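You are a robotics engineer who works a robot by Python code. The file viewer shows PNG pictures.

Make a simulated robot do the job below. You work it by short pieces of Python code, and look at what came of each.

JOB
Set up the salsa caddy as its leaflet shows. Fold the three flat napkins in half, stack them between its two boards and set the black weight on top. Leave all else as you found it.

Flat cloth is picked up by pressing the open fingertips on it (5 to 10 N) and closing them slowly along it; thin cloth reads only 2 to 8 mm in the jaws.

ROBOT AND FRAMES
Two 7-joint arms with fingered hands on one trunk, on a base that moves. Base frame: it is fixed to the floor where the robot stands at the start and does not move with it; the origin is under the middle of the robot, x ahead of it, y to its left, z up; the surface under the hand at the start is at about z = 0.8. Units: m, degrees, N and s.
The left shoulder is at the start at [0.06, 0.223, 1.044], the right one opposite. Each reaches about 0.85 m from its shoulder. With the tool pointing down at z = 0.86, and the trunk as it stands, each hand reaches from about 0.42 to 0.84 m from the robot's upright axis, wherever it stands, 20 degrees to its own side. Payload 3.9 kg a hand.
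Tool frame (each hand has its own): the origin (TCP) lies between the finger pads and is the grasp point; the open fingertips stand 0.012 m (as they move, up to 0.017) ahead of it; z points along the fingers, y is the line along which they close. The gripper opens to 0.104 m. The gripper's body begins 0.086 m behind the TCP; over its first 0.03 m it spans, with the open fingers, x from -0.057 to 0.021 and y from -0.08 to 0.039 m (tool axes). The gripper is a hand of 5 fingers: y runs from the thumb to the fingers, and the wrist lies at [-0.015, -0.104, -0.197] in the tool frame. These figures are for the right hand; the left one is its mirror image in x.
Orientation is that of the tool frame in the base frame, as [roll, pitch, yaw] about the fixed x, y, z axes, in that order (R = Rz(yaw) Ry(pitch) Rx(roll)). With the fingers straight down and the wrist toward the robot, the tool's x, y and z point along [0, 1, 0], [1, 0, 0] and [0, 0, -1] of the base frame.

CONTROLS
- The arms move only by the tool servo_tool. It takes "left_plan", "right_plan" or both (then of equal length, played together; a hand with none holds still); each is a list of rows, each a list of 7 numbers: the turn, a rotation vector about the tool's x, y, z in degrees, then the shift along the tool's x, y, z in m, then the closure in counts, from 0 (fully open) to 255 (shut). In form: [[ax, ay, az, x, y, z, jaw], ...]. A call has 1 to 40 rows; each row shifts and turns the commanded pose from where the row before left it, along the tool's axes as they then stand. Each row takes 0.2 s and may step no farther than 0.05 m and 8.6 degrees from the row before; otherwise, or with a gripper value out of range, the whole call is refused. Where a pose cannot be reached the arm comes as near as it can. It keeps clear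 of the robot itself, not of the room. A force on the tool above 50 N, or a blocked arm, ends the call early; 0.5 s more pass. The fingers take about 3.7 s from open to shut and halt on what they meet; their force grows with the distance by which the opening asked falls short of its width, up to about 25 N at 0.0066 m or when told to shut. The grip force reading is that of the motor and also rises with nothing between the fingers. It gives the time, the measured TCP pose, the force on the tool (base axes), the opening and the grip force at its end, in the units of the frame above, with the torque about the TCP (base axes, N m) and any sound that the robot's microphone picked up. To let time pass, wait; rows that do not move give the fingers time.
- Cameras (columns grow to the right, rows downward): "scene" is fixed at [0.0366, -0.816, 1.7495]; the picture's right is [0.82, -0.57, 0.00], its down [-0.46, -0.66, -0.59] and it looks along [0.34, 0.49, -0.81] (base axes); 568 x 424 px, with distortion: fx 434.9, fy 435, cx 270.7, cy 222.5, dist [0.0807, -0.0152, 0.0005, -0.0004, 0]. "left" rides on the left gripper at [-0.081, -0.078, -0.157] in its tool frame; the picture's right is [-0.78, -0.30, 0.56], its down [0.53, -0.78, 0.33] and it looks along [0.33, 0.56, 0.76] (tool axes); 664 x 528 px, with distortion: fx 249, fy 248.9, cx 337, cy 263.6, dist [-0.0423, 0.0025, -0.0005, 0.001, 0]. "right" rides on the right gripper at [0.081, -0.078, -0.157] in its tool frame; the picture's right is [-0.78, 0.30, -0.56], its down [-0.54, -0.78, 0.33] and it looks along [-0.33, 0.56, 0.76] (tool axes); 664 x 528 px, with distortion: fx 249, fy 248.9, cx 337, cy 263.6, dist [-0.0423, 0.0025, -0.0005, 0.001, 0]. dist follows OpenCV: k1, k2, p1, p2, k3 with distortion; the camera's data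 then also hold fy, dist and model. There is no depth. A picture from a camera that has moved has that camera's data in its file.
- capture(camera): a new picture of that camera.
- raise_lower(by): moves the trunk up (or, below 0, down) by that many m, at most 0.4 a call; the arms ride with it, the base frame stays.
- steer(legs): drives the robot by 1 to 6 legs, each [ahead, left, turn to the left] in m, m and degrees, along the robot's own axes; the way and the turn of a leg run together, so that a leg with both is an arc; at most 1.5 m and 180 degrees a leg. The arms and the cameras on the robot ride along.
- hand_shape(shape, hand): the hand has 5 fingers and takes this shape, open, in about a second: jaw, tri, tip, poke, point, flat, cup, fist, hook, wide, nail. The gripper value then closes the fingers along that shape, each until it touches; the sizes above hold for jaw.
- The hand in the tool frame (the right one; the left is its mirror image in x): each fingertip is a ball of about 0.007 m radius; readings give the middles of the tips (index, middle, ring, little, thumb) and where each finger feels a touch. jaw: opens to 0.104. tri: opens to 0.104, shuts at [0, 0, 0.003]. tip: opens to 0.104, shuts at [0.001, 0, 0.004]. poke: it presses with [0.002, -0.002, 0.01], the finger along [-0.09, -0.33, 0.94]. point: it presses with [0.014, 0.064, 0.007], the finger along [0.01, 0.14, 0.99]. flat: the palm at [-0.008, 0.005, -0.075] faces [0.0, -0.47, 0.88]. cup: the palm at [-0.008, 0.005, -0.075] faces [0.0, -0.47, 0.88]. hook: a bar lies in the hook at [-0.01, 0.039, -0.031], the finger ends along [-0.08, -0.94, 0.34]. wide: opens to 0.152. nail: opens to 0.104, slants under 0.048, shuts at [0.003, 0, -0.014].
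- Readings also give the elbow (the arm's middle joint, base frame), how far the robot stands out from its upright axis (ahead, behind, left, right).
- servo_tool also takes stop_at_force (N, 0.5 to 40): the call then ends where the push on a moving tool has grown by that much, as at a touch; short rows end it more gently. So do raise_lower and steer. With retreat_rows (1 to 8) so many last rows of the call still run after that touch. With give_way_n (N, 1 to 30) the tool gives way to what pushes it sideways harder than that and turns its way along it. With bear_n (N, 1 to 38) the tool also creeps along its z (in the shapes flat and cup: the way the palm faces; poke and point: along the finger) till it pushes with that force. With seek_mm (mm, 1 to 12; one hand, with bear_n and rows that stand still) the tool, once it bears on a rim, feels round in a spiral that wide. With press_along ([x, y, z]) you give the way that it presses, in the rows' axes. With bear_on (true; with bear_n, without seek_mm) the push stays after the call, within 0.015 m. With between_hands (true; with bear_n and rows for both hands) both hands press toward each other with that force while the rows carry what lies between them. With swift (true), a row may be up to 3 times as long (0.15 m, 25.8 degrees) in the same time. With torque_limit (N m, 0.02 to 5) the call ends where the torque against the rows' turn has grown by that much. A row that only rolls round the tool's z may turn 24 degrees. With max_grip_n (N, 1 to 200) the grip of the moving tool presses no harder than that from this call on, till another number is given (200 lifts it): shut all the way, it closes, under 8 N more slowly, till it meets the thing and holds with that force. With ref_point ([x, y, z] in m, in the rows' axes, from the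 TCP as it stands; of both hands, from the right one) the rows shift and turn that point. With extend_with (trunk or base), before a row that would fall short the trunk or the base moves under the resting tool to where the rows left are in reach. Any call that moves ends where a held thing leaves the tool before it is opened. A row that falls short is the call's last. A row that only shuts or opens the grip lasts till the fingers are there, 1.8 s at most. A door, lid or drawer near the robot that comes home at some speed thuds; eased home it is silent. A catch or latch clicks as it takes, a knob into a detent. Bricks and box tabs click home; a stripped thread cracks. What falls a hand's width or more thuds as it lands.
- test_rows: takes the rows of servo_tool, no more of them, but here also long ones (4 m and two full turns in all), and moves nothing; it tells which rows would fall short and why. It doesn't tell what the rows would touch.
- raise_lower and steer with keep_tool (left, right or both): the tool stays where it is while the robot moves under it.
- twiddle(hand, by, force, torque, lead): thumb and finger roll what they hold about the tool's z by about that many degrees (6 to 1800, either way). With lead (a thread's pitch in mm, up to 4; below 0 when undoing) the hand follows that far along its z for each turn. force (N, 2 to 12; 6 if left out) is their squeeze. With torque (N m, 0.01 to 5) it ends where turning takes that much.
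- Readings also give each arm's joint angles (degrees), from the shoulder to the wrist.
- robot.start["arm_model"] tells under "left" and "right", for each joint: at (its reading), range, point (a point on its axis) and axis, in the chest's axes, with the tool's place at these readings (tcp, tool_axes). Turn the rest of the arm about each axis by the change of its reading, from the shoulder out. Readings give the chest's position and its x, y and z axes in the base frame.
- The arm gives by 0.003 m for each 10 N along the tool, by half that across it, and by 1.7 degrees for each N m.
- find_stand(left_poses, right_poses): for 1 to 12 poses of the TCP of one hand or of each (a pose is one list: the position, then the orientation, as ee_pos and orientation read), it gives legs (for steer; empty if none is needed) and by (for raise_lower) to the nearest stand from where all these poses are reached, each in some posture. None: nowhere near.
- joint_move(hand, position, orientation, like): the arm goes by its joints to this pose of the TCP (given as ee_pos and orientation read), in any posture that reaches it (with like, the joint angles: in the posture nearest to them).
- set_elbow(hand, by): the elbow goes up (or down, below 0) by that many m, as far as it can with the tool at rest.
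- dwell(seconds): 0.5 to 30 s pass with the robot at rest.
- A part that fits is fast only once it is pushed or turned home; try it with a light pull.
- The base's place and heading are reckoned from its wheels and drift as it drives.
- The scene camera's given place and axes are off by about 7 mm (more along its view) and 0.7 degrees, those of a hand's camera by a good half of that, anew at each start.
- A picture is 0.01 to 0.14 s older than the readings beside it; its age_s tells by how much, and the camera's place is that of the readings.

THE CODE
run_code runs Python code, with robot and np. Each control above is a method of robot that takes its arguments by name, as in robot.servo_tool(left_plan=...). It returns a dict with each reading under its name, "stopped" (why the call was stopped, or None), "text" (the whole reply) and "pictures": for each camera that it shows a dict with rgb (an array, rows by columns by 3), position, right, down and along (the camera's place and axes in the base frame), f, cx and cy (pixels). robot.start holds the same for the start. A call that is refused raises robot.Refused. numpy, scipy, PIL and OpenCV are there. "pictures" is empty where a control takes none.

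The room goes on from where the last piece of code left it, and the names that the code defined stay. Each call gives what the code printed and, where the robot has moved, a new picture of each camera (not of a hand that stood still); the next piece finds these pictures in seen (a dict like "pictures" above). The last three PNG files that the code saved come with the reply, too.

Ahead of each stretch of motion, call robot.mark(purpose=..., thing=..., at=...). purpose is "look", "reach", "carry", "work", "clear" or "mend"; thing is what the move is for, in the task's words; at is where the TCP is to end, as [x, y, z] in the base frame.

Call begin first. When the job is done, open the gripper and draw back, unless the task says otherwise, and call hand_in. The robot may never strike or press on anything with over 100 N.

Request:
begin()

```text
The code runs in /workdir/runs/start0.
clock: 0.0
left_ee_pos: [0.3745, 0.4741, 0.9359]
left_orientation: [-179.8, 0.0, 89.9]
left_contact_force: [0.0, 0.0, 0.0]
left_torque: [0.0, 0.0, 0.0]
left_opening: 0.1035
left_grip_force: 0.0
left_shape: jaw
left_fingertips: [[-0.0059, 0.0572, 0.0027], [0.0109, 0.0594, 0.0036], [0.0282, 0.0599, 0.0006], [0.0426, 0.0568, -0.0185], [0.0005, -0.0594, 0.002]]
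left_joint angles: [5.9, 64.5, 46.1, 120.4, 74.4, -101.2, 10.9]
left_elbow: [0.065, 0.525, 0.915]
right_ee_pos: [0.5174, 0.0652, 0.9314]
right_orientation: [180.0, 0.0, 90.0]
right_contact_force: [0.0, 0.0, 0.0]
right_torque: [0.0, 0.0, 0.0]
right_opening: 0.1038
right_grip_force: 0.2
right_shape: jaw
right_fingertips: [[0.0049, 0.0574, 0.0035], [-0.0117, 0.0595, 0.0041], [-0.0276, 0.0591, 0.0002], [-0.0428, 0.057, -0.0193], [0.0007, -0.0582, 0.0022]]
right_joint angles: [99.4, 6.8, -73.8, 96.0, -127.1, 102.3, -100.4]
right_elbow: [0.388, -0.243, 1.046]
trunk travel left (down, up): [-0.169, 0.222]
robot x, y, heading: [0.0043, 0.0013, -0.1]
stands out: [0.59, 0.43, 0.59, 0.3]
chest position: [0.0222, 0.0024, 1.0506]
chest axes: [[0.9843, -0.0004, -0.1765], [0.0, 1.0, -0.0023], [0.1765, 0.0023, 0.9843]]
at 0 s; pictures: scene, right, left
```

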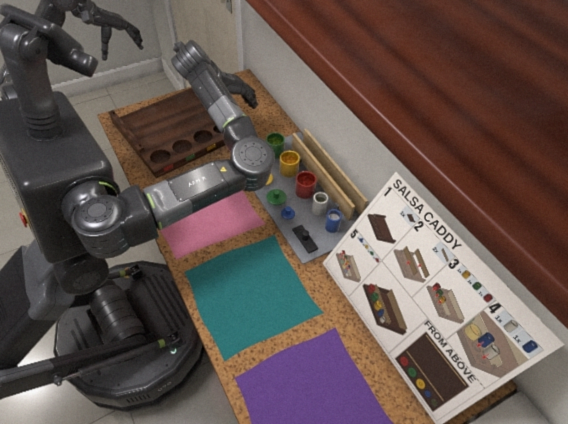

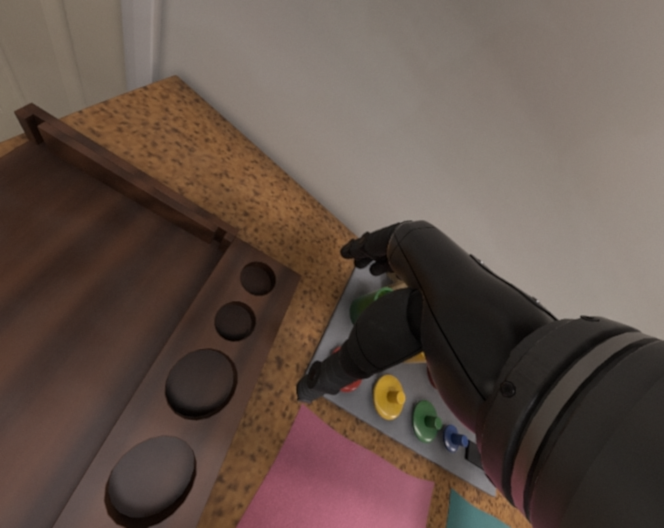

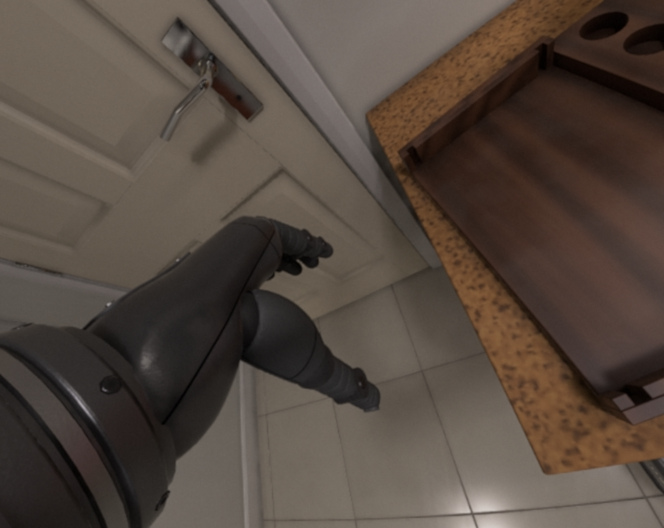

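```python
import numpy as np, cv2
from PIL import Image
st=robot.start
print({k:(v if k not in('pictures','arm_model','text') else '...') for k,v in st.items()})
P=st['pictures']
for k,p in P.items():
    print(k,{a:b for a,b in p.items() if a!='rgb'})
im=P['scene']['rgb']
def crop(im,x0,y0,x1,y1,s,name):
    c=Image.fromarray(im[y0:y1,x0:x1]).resize(((x1-x0)*s,(y1-y0)*s),Image.BICUBIC); c.save(name)
crop(im,315,165,568,424,4,'a.png')
crop(im,240,110,380,270,7,'b.png')
crop(im,90,60,270,270,5,'c.png')
print(st['arm_model'])
```

```text
{'stopped': None, 'text': '...', 'clock': 0.0, 'left_ee_pos': [0.3745, 0.4741, 0.9359], 'left_orientation': [-179.8, 0.0, 89.9], 'left_contact_force': [0.0, 0.0, 0.0], 'left_torque': [0.0, 0.0, 0.0], 'left_opening': 0.1035, 'left_grip_force': 0.0, 'left_shape': 'jaw', 'left_fingertips': [[-0.0059, 0.0572, 0.0027], [0.0109, 0.0594, 0.0036], [0.0282, 0.0599, 0.0006], [0.0426, 0.0568, -0.0185], [0.0005, -0.0594, 0.002]], 'left_joint angles': [5.9, 64.5, 46.1, 120.4, 74.4, -101.2, 10.9], 'left_elbow': [0.065, 0.525, 0.915], 'right_ee_pos': [0.5174, 0.0652, 0.9314], 'right_orientation': [180.0, 0.0, 90.0], 'right_contact_force': [0.0, 0.0, 0.0], 'right_torque': [0.0, 0.0, 0.0], 'right_opening': 0.1038, 'right_grip_force': 0.2, 'right_shape': 'jaw', 'right_fingertips': [[0.0049, 0.0574, 0.0035], [-0.0117, 0.0595, 0.0041], [-0.0276, 0.0591, 0.0002], [-0.0428, 0.057, -0.0193], [0.0007, -0.0582, 0.0022]], 'right_joint angles': [99.4, 6.8, -73.8, 96.0, -127.1, 102.3, -100.4], 'right_elbow': [0.388, -0.243, 1.046], 'trunk travel left (down, up)': [-0.169, 0.222], 'robot x, y, heading': [0.0043, 0.0013, -0.1], 'stands out': [0.59, 0.43, 0.59, 0.3], 'chest position': [0.0222, 0.0024, 1.0506], 'chest axes': [[0.9843, -0.0004, -0.1765], [0.0, 1.0, -0.0023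], [0.1765, 0.0023, 0.9843]], 'pictures': '...', 'arm_model': '...'}
scene {'position': array([ 0.0366, -0.816 ,  1.7495]), 'right': array([ 0.8234, -0.5674,  0.    ]), 'down': array([-0.4571, -0.6633, -0.5926]), 'along': array([ 0.3363,  0.488 , -0.8055]), 'f': 434.9, 'cx': 270.7, 'cy': 222.5, 'fy': 435.0, 'dist': array([ 0.0807, -0.0152,  0.0005, -0.0004,  0.    ]), 'model': 'radial', 'age_s': 0.046}
right {'position': array([0.4399, 0.1469, 1.0883]), 'right': array([ 0.2973, -0.7761,  0.5562]), 'down': array([-0.7764, -0.5356, -0.3323]), 'along': array([ 0.5557, -0.333 , -0.7617]), 'f': 249.0, 'cx': 337.0, 'cy': 263.6, 'fy': 248.9, 'dist': array([-0.0423,  0.0025, -0.0005,  0.001 ,  0.    ]), 'model': 'radial', 'age_s': 0.043}
left {'position': array([0.2977, 0.3935, 1.0928]), 'right': array([-0.2993, -0.7754, -0.5559]), 'down': array([-0.7774,  0.5359, -0.3291]), 'along': array([ 0.5531,  0.3337, -0.7633]), 'f': 249.0, 'cx': 337.0, 'cy': 263.6, 'fy': 248.9, 'dist': array([-0.0423,  0.0025, -0.0005,  0.001 ,  0.    ]), 'model': 'radial', 'age_s': 0.024}
{'left': {'at': [5.88, 64.46, 46.1, 120.35, 74.42, -101.18, 10.89], 'range': [[-66.0, 170.0], [-23.0, 147.0], [-147.0, 147.0], [2.0, 144.0], [-164.0, 164.0], [-115.0, 115.0], [-172.0, 172.0]], 'point': [[0.0384, 0.1511, 0.0008], [0.0384, 0.2206, 0.0009], [0.0428, 0.3094, -0.041], [0.0654, 0.5227, -0.1245], [0.1222, 0.5231, -0.0437], [0.228, 0.4841, 0.1283], [0.2682, 0.4843, 0.0909]], 'axis': [[0.0004, -1.0, -0.0023], [0.9946, 0.0002, 0.1038], [-0.0444, -0.9032, 0.4268], [0.7818, -0.2974, -0.548], [-0.5143, 0.1895, -0.8364], [-0.1296, -0.9813, -0.1426], [-0.7319, -0.0023, 0.6814]], 'slides': [False, False, False, False, False, False, False], 'tcp': [0.3652, 0.4698, -0.0477], 'tool_axes': [[0.0009, 1.0, 0.0044], [0.9847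, -0.0017, 0.1745], [0.1745, 0.0042, -0.9847]]}, 'right': {'at': [99.36, 6.77, -73.79, 96.02, -127.1, 102.25, -100.4], 'range': [[-66.0, 170.0], [-23.0, 147.0], [-147.0, 147.0], [2.0, 144.0], [-164.0, 164.0], [-115.0, 115.0], [-172.0, 172.0]], 'point': [[0.0386, -0.1559, 0.0001], [0.0386, -0.2255, -0.0001], [0.1349, -0.237, 0.0159], [0.3608, -0.245, 0.0591], [0.3768, -0.1525, 0.0898], [0.3691, 0.0449, 0.1469], [0.4094, 0.0452, 0.1095]], 'axis': [[0.0004, -1.0, -0.0023], [0.164, 0.0023, -0.9865], [0.9796, -0.1178, 0.1626], [-0.1898, -0.2795, 0.9412], [-0.0377, 0.96, 0.2775], [-0.668, 0.1823, -0.7214], [0.7342, 0.0039, -0.6789]], 'slides': [False, False, False, False, False, False, False], 'tcp': [0.5069, 0.0609, -0.0286], 'tool_axes': [[-0.0016, 1.0, 0.0041], [0.9841, 0.0009, 0.1778], [0.1778, 0.0043, -0.9841]]}}
at 0 s; pictures: a.png, b.png, c.png
```

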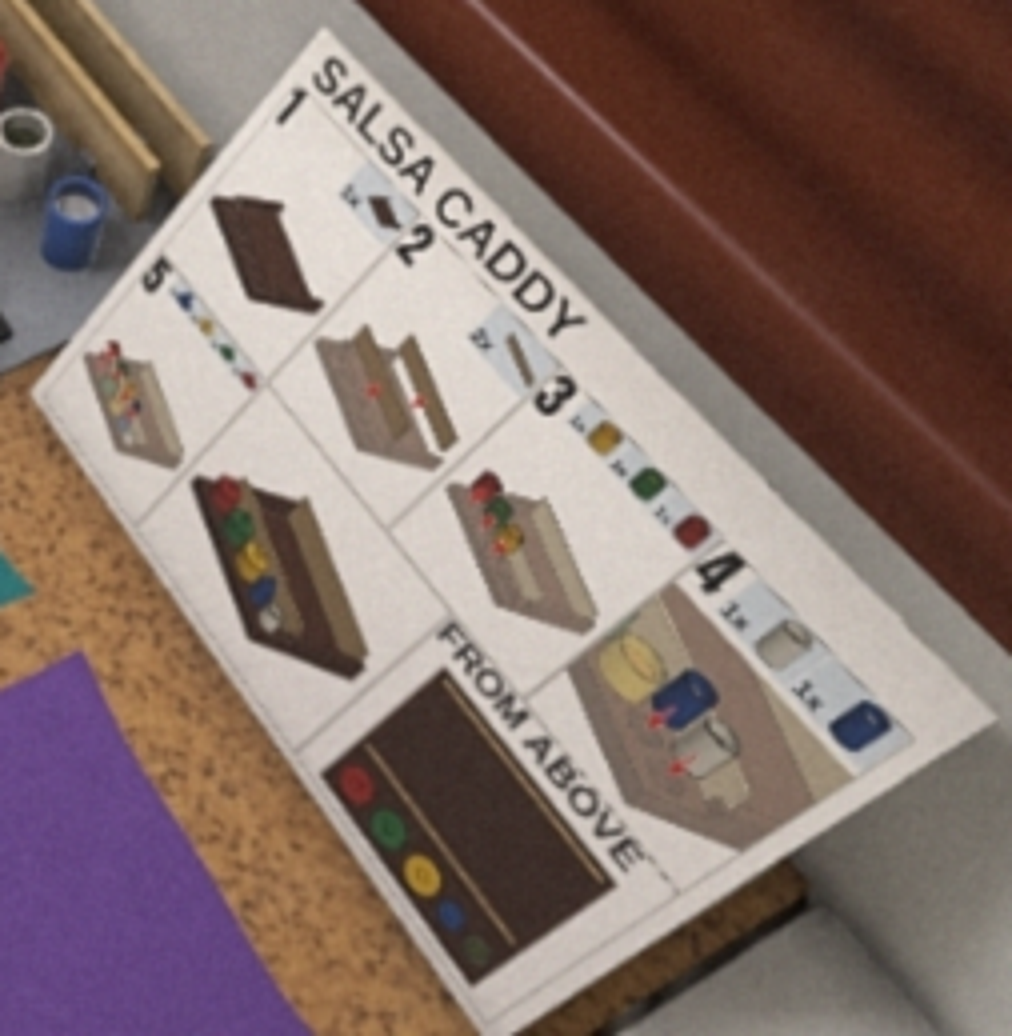

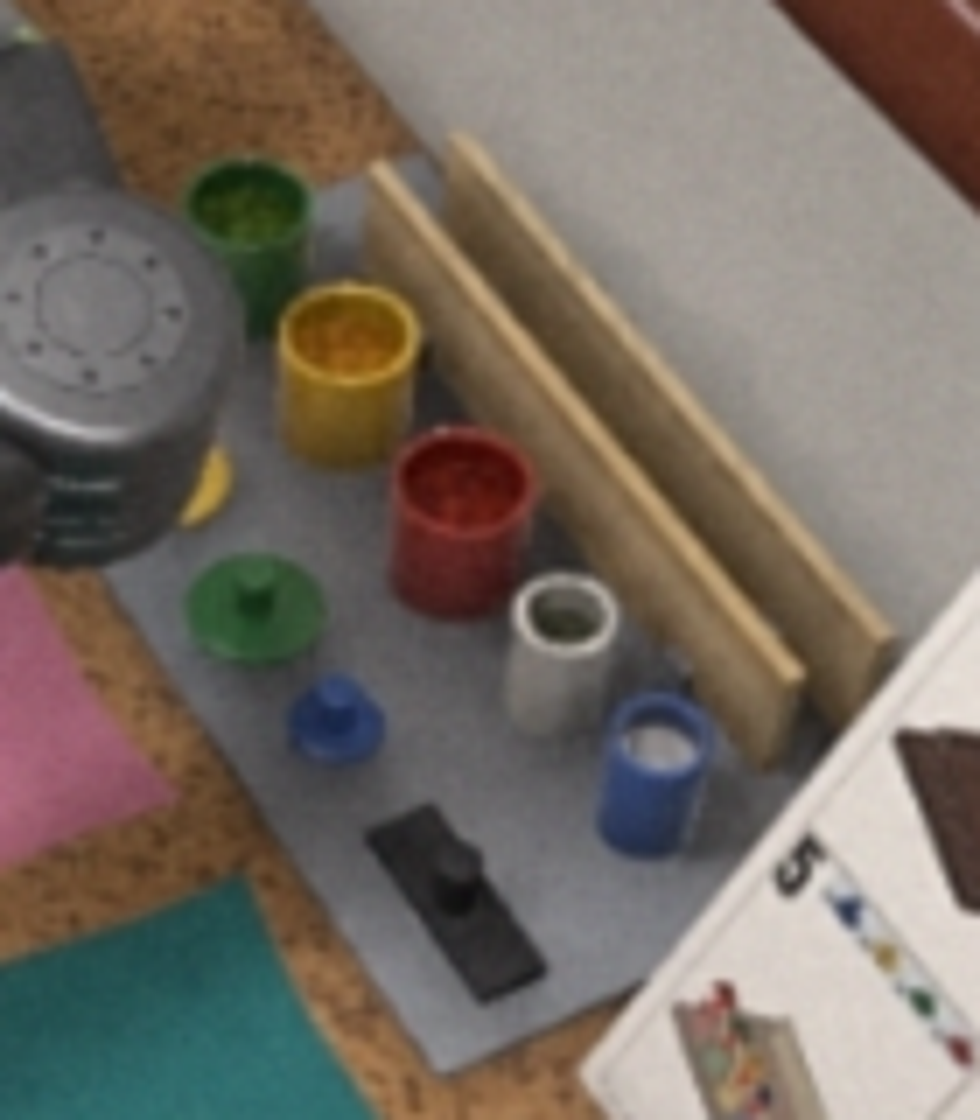

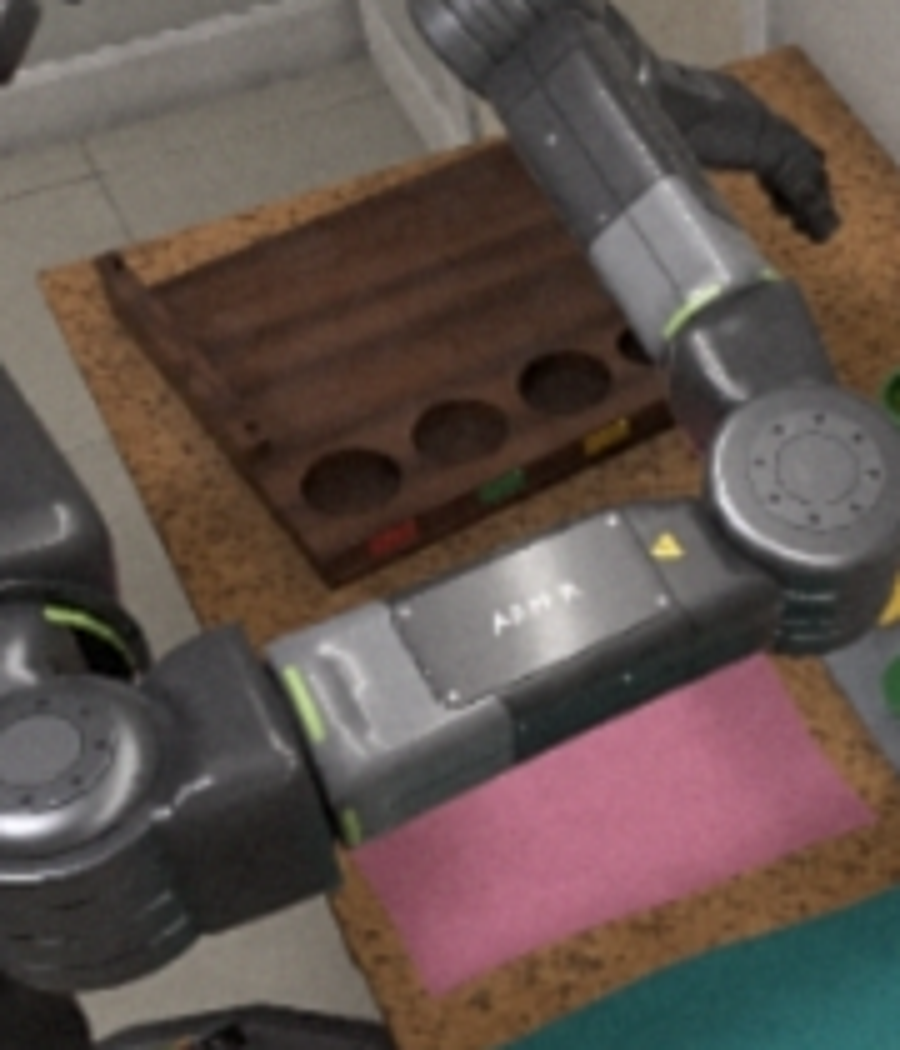

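```python
from scipy.spatial.transform import Rotation as Rot
def cap(cam,n=1):
    ims=[];p=None
    for i in range(n):
        r=robot.capture(camera=cam); p=r['pictures'][cam]; ims.append(p['rgb'].astype(np.float32))
    q=dict(p); q['rgb']=np.clip(np.mean(ims,0)+.5,0,255).astype(np.uint8); return q
def KD(p):
    return np.array([[p['f'],0,p['cx']],[0,p.get('fy',p['f']),p['cy']],[0,0,1.]]),np.array(p['dist'],float)
def Rc(p): return np.array([p['right'],p['down'],p['along']],float)
def proj(p,X):
    X=np.asarray(X,float); sh=X.shape[:-1]
    Y=(X.reshape(-1,3)-p['position'])@Rc(p).T
    K,D=KD(p); x=Y[:,0]/Y[:,2]; y=Y[:,1]/Y[:,2]; r2=x*x+y*y
    k=1+D[0]*r2+D[1]*r2*r2
    xd=x*k+2*D[2]*x*y+D[3]*(r2+2*x*x); yd=y*k+D[2]*(r2+2*y*y)+2*D[3]*x*y
    uv=np.stack([K[0,0]*xd+K[0,2],K[1,1]*yd+K[1,2]],-1); uv[(Y[:,2]<=0.01)|(r2>5)]=-1000
    return uv.reshape(sh+(2,))
def ray(p,uv):
    K,D=KD(p); uv=np.asarray(uv,float).reshape(-1,1,2)
    n=cv2.undistortPointsIter(uv,K,D,None,None,(3,50,1e-9)).reshape(-1,2)
    d=np.c_[n,np.ones(len(n))]@Rc(p); return d/np.linalg.norm(d,axis=1,keepdims=True)
def hit(p,uv,z):
    d=ray(p,uv); t=(z-p['position'][2])/d[:,2]; return (p['position']+d*t[:,None]).squeeze()
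def tri(obs):
    A=np.zeros((3,3));b=np.zeros(3)
    for p,uv in obs:
        d=ray(p,uv)[0]; M=np.eye(3)-np.outer(d,d); A+=M;b+=M@p['position']
    X=np.linalg.solve(A,b); return X,[np.round(proj(p,X)-uv,1) for p,uv in obs]
def zoom(p,x0,y0,x1,y1,s,name,pts=None,gain=1,grid=20,gamma=1):
    im=p['rgb'].astype(np.float32)/255
    im=np.clip((im*gain)**gamma*255,0,255).astype(np.uint8)
    M=np.array([[s,0,-x0*s],[0,s,-y0*s]],float)
    c=cv2.warpAffine(im,M,(int((x1-x0)*s),int((y1-y0)*s)),flags=cv2.INTER_CUBIC)
    if grid:
        for x in range(int(np.ceil(x0/grid))*grid,x1,grid):
            cv2.line(c,(int((x-x0)*s),0),(int((x-x0)*s),10),(255,255,0),1); cv2.putText(c,str(x),(int((x-x0)*s)+2,20),0,0.4,(255,255,0),1)
        for y in range(int(np.ceil(y0/grid))*grid,y1,grid):
            cv2.line(c,(0,int((y-y0)*s)),(10,int((y-y0)*s)),(255,255,0),1); cv2.putText(c,str(y),(12,int((y-y0)*s)+4),0,0.4,(255,255,0),1)
    if pts is not None:
        for u,v in proj(p,np.array(pts).reshape(-1,3)):
            cv2.circle(c,(int(round((u-x0)*s)),int(round((v-y0)*s))),1,(0,255,255),-1)
    Image.fromarray(c).save(name)
def ortho(p,z,x0,x1,y0,y1,res,name,gain=1,gamma=1,step=0.05):
    # up = +x, left = +y
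    xs=np.arange(x1,x0,-res); ys=np.arange(y1,y0,-res)
    X,Y=np.meshgrid(xs,ys,indexing='ij'); uv=proj(p,np.stack([X,Y,np.full_like(X,z)],-1)).astype(np.float32)
    im=np.clip((p['rgb'].astype(np.float32)/255*gain)**gamma*255,0,255).astype(np.uint8)
    o=cv2.remap(im,uv[...,0],uv[...,1],cv2.INTER_CUBIC)
    for x in np.arange(np.ceil(x0/step)*step,x1,step):
        r=int(round((x1-x)/res)); cv2.putText(o,'%.2f'%x,(2,r-2),0,0.4,(255,255,0),1)
        for y in np.arange(np.ceil(y0/step)*step,y1,step):
            c=int(round((y1-y)/res)); cv2.drawMarker(o,(c,r),(0,255,255),0,7,1)
    for y in np.arange(np.ceil(y0/step)*step,y1,step):
        c=int(round((y1-y)/res)); cv2.putText(o,'%.2f'%y,(c-12,12),0,0.4,(255,255,0),1)
    if name: Image.fromarray(o).save(name)
    return o
S0=cap('scene',12); R0=cap('right',8); L0=cap('left',8)
src=np.array([[395.5,171.5],[564,344],[438,427],[322.5,263]],np.float32)
H=cv2.getPerspectiveTransform(src,np.array([[20,20],[1380,20],[1380,980],[20,980]],np.float32))
Image.fromarray(cv2.warpPerspective(S0['rgb'],H,(1400,1000),flags=cv2.INTER_LANCZOS4)).save('a.png')
ortho(S0,0.8,0.15,0.85,-0.8,0.55,0.001,'b.png')
ortho(R0,0.8,0.15,0.85,-0.4,0.55,0.001,'c.png',gamma=0.7)
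```

```text
at 0 s; pictures: a.png, b.png, c.png
```

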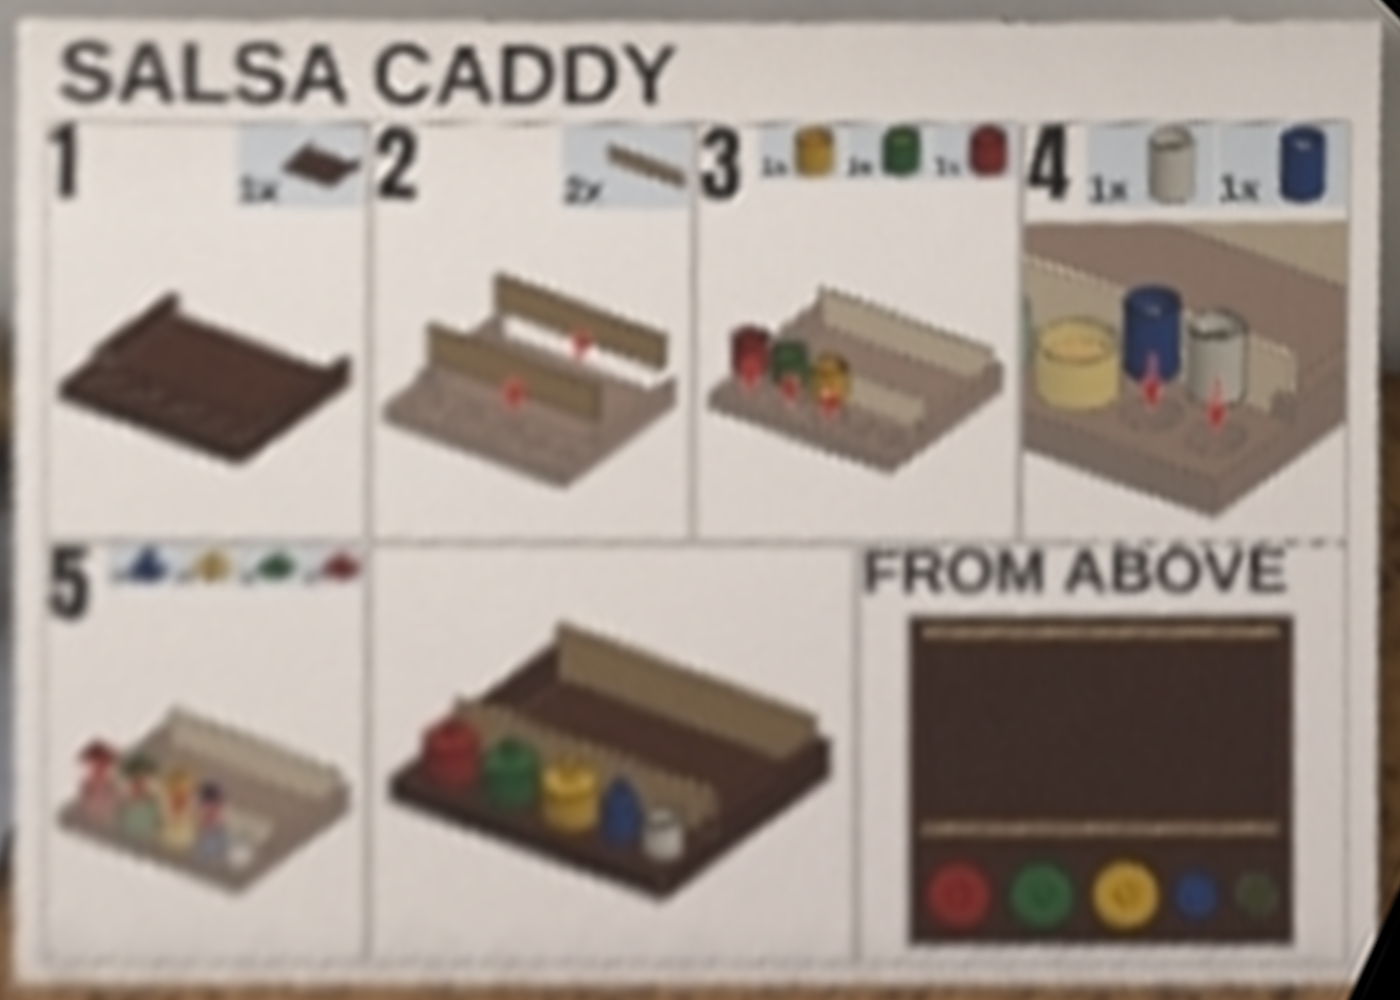

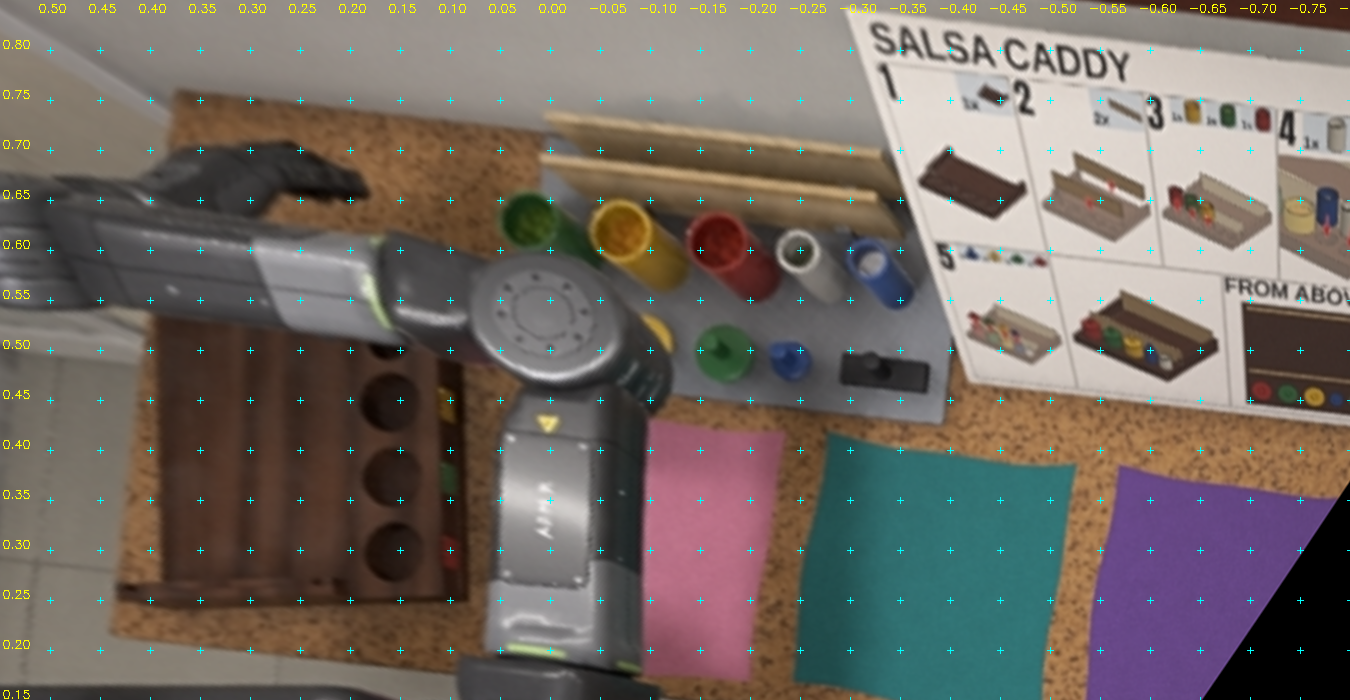

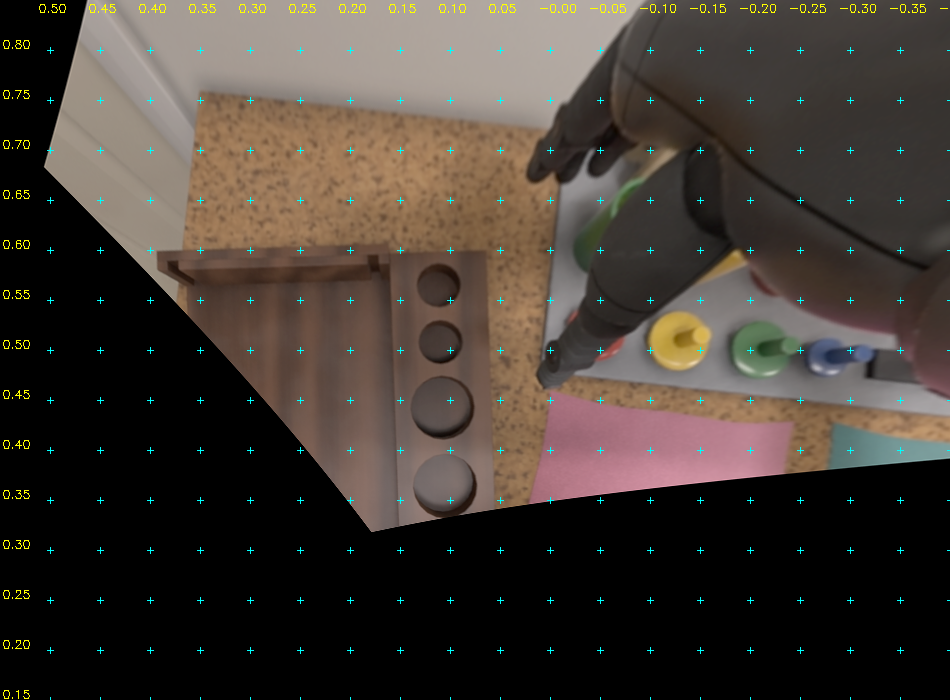

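```python
zoom(R0,0,60,330,400,3.5,'a.png',gamma=0.6)
zoom(L0,350,0,664,500,2.5,'b.png',gamma=0.6)
zoom(S0,90,55,270,195,7,'c.png',gamma=0.6,grid=10)
```

```text
at 0 s; pictures: a.png, b.png, c.png
```

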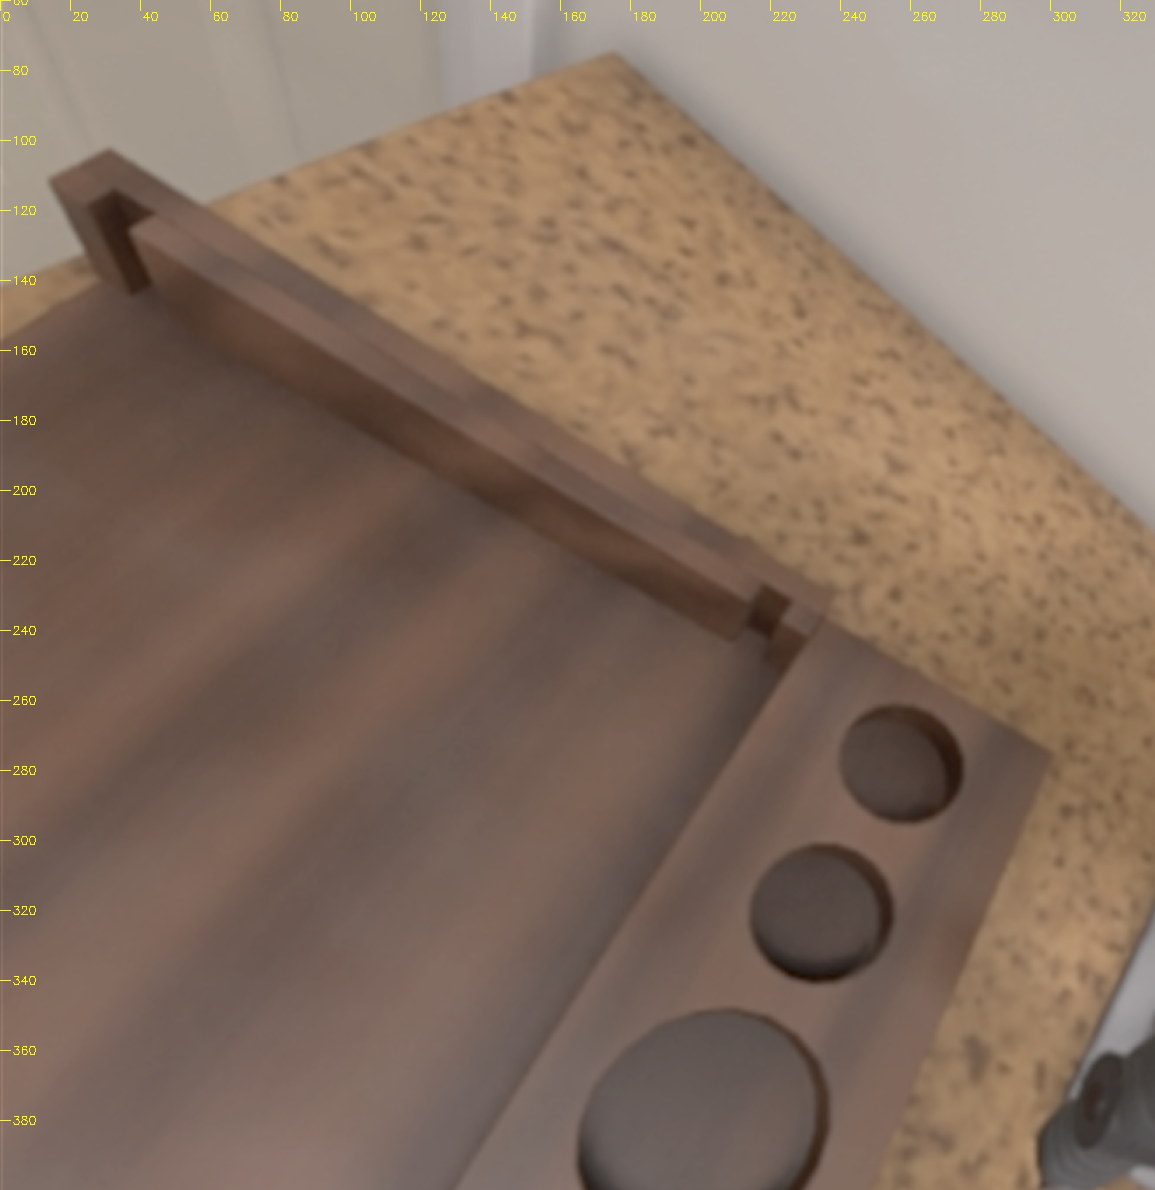

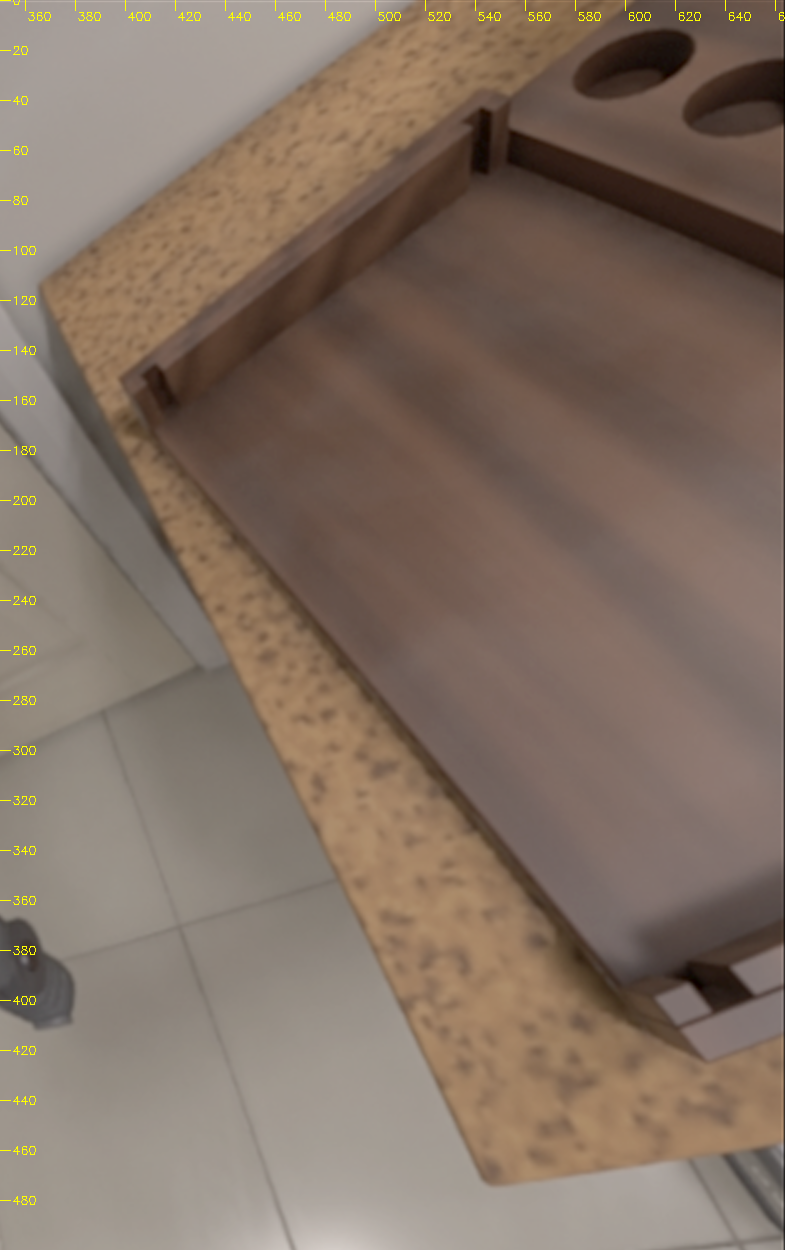

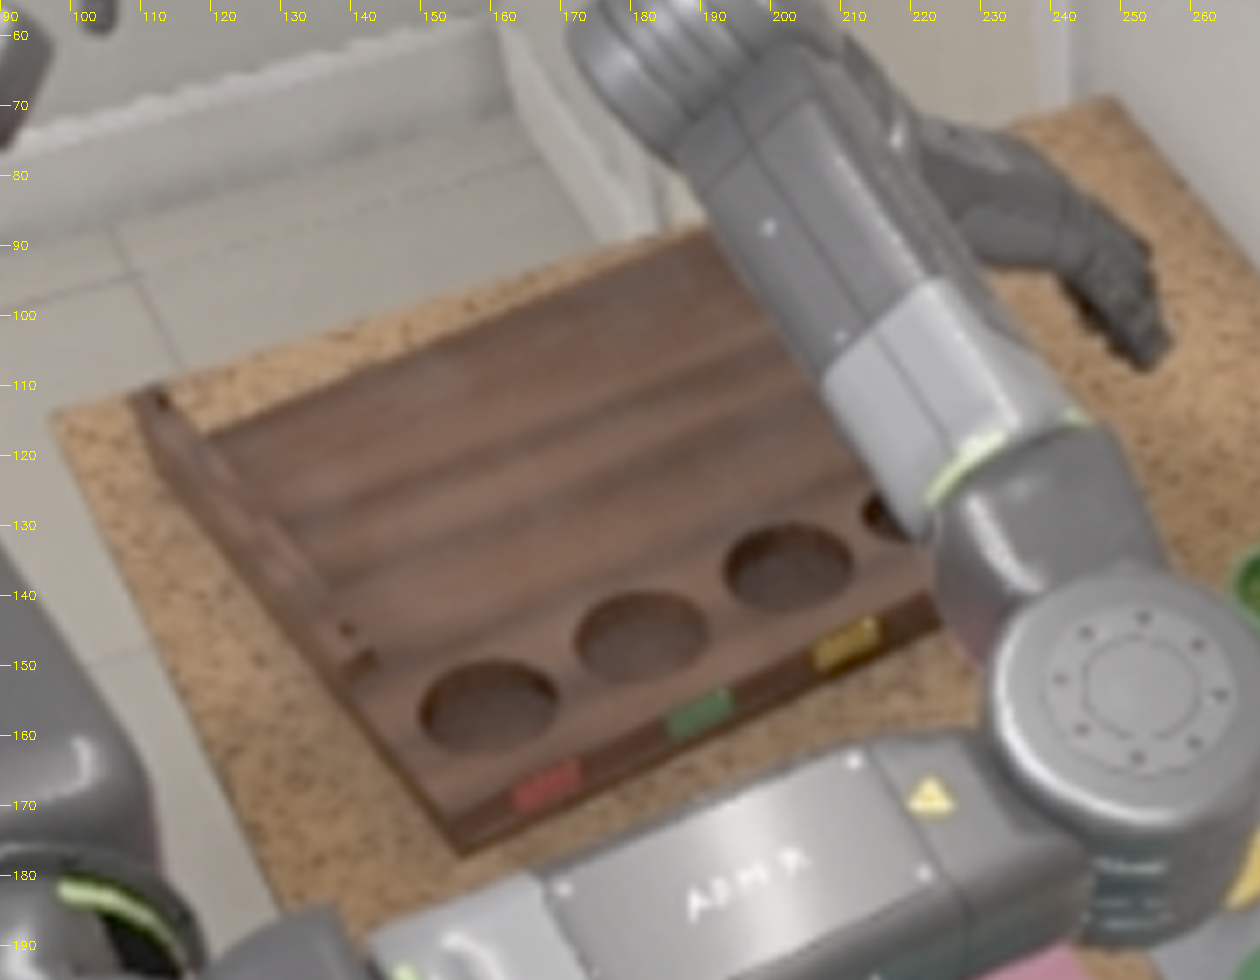

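```python
np.set_printoptions(precision=4,suppress=True,linewidth=160)
r=lambda x,y:(x/3.5,60+y/3.5); l=lambda x,y:(350+x/2.5,y/2.5); s=lambda x,y:(90+x/7,55+y/7)
obs0={
'counter far left':[(R0,r(615,52)),(L0,l(39,288)),(S0,s(1112,96))],
'counter near left':[(L0,l(487,1186)),(S0,s(48,411))],
'farwall back inner top':[(R0,r(49,180)),(L0,l(120,380))],
'farwall back outer top':[(R0,r(110,149)),(L0,l(133,368))],
'farwall front outer top':[(R0,r(836,594)),(L0,l(489,90))],
'slot back bottom':[(R0,r(132,294)),(L0,l(163,410))],
'mid wall back top inner':[(R0,r(130,230)),(L0,l(163,372))],
'mid wall front bot inner':[(R0,r(735,643)),(L0,l(470,182))],
'hole5':[(R0,r(902,763)),(L0,l(634,64))],
'nearwall back outer top':[(L0,l(707,1062)),(S0,s(130,395))],
'hole3':[(R0,(200.5,382.5)),(S0,s(788,568))],
'hole2':[(R0,(151,480.5)),(S0,s(642,636))],
}
for k,o in obs0.items(): print(k,*tri(o))
zoom(R0,280,240,560,528,4,'a.png',gamma=0.8)
zoom(S0,245,120,375,270,8,'b.png',gamma=0.8,grid=10)
```

```text
counter far left [0.7521 0.354  0.8068] [array([-5.6, -4.7]), array([ 0.3, -2.1]), array([0.9, 1.6])]
counter near left [0.2185 0.4186 0.8151] [array([2.1, 8.7]), array([1.9, 0.1])]
farwall back inner top [0.5634 0.3588 0.8459] [array([-0.4, -7.1]), array([3.5, 2.1])]
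farwall back outer top [0.5721 0.3522 0.8469] [array([-0.1,  1.3]), array([-0.7, -0.4])]
farwall front outer top [0.5796 0.1585 0.8427] [array([-0.4,  2.6]), array([-2.3, -0.8])]
slot back bottom [0.5614 0.3483 0.8142] [array([-0. , -2.8]), array([1.5, 0.9])]
mid wall back top inner [0.5621 0.341  0.8393] [array([-0.1, -0.3]), array([0.1, 0.1])]
mid wall front bot inner [0.5639 0.1765 0.8147] [array([-0.1,  0.4]), array([-0.4, -0.1])]
hole5 [0.5502 0.1148 0.8293] [array([-0.2,  1.8]), array([-2. , -0.3])]
nearwall back outer top [0.2423 0.355  0.8576] [array([3.1, 6.6]), array([ 1.2, -0.1])]
hole3 [0.4362 0.117  0.84  ] [array([-6.1,  5.7]), array([ 1.9, -0.4])]
hole2 [0.3664 0.115  0.8371] [array([-11. ,  10.3]), array([2.6, 0.1])]
at 0 s; pictures: a.png, b.png
```

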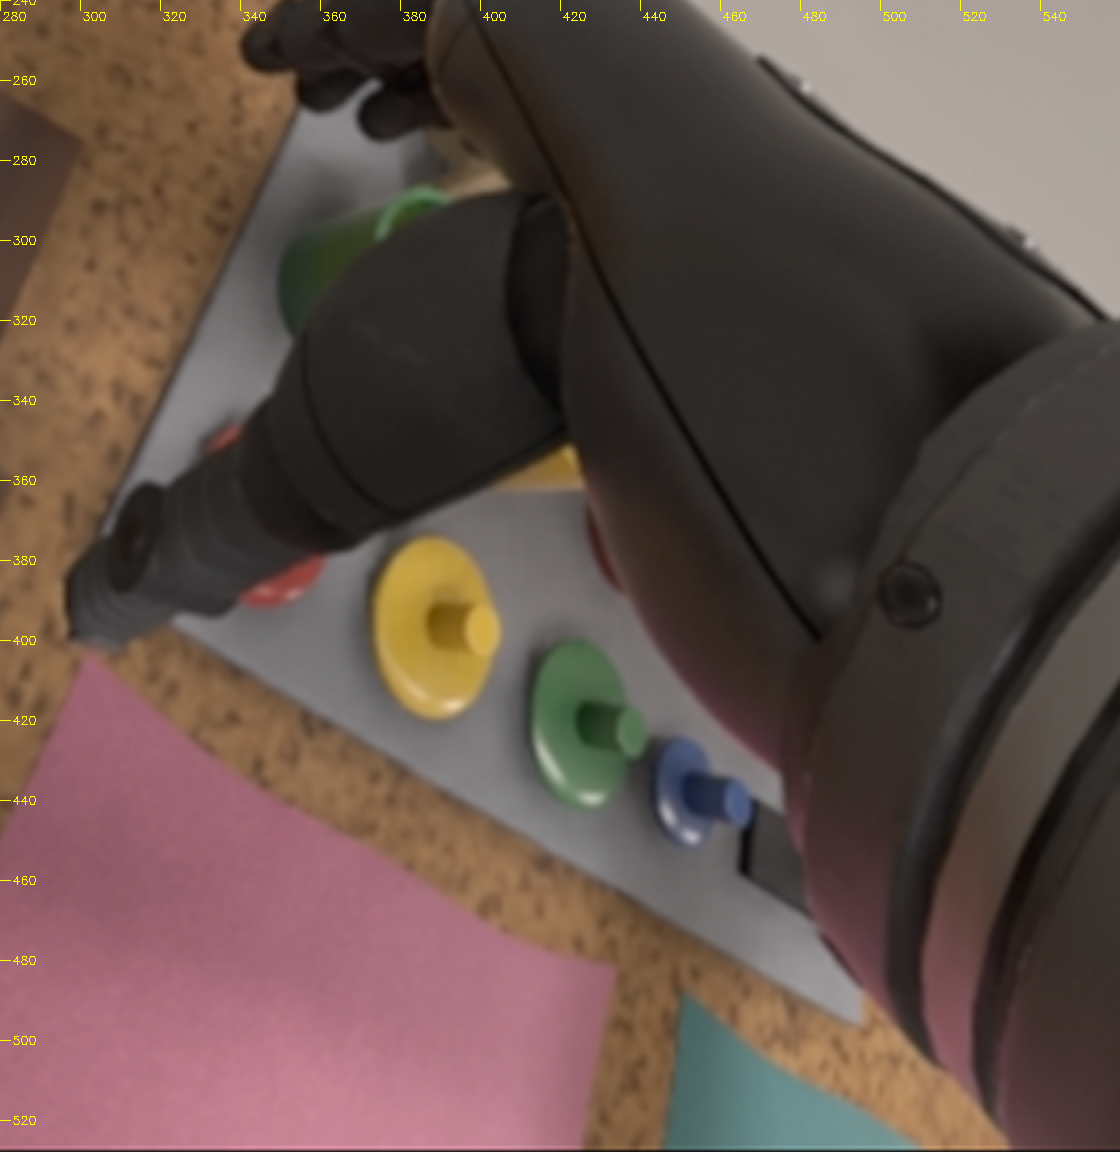

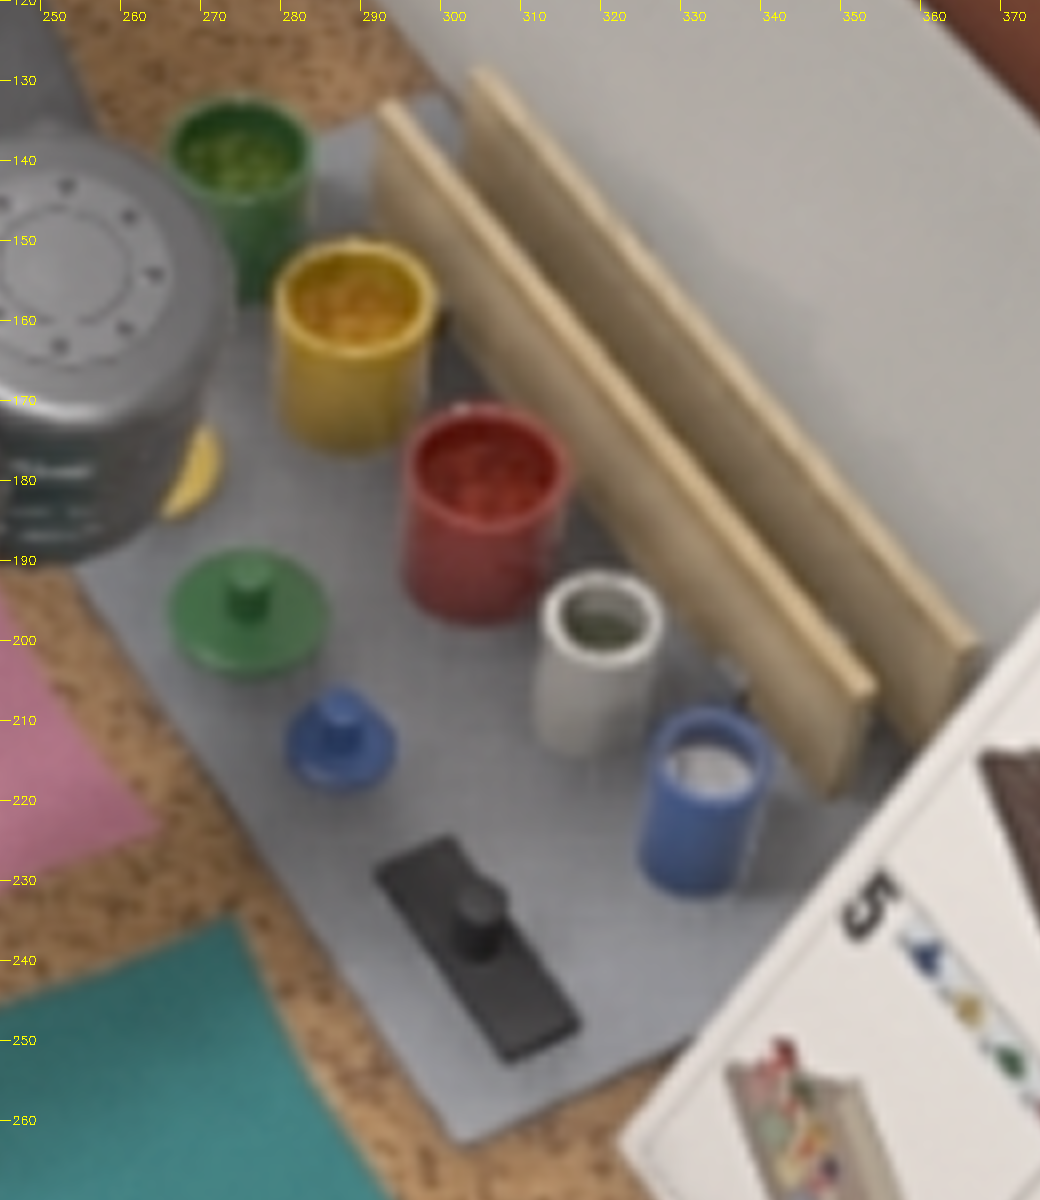

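```python
zoom(S0,0,0,568,424,2.4,'a.png',gamma=0.7,grid=40)
zoom(L0,0,0,664,528,2,'b.png',gamma=0.6,grid=40)
print('counter edge',hit(S0,[(97,113.7),(130,186),(204,327),(238,424),(249,68.7)],0.8))
print('floor skirt',hit(S0,[(95,87),(160,70)],0.0))
print('left cam floor',hit(L0,[(436,266),(320,315),(258,420),(258,520)],0.0))
for z in (1.2,1.25,1.3,1.35,1.4): print(z,hit(S0,[(247,0),(400,140),(568,290)],z))
```

```text
counter edge [[ 0.2171  0.4422  0.8   ]
 [ 0.1751  0.0945  0.8   ]
 [ 0.1387 -0.3987  0.8   ]
 [ 0.0961 -0.6148  0.8   ]
 [ 0.7603  0.3724  0.8   ]]
floor skirt [[0.4563 1.7498 0.    ]
 [0.8748 1.6885 0.    ]]
left cam floor [[0.7683 0.4255 0.    ]
 [0.8661 1.0791 0.    ]
 [0.5047 1.6738 0.    ]
 [0.0733 1.7704 0.    ]]
1.2 [[ 0.6011  0.1048  1.2   ]
 [ 0.5629 -0.4633  1.2   ]
 [ 0.5358 -0.8079  1.2   ]]
1.25 [[ 0.5497  0.021   1.25  ]
 [ 0.515  -0.4954  1.25  ]
 [ 0.4904 -0.8086  1.25  ]]
1.3 [[ 0.4983 -0.0628  1.3   ]
 [ 0.4672 -0.5275  1.3   ]
 [ 0.445  -0.8094  1.3   ]]
1.35 [[ 0.447  -0.1465  1.35  ]
 [ 0.4193 -0.5596  1.35  ]
 [ 0.3996 -0.8101  1.35  ]]
1.4 [[ 0.3956 -0.2303  1.4   ]
 [ 0.3714 -0.5917  1.4   ]
 [ 0.3541 -0.8109  1.4   ]]
at 0 s; pictures: a.png, b.png
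```

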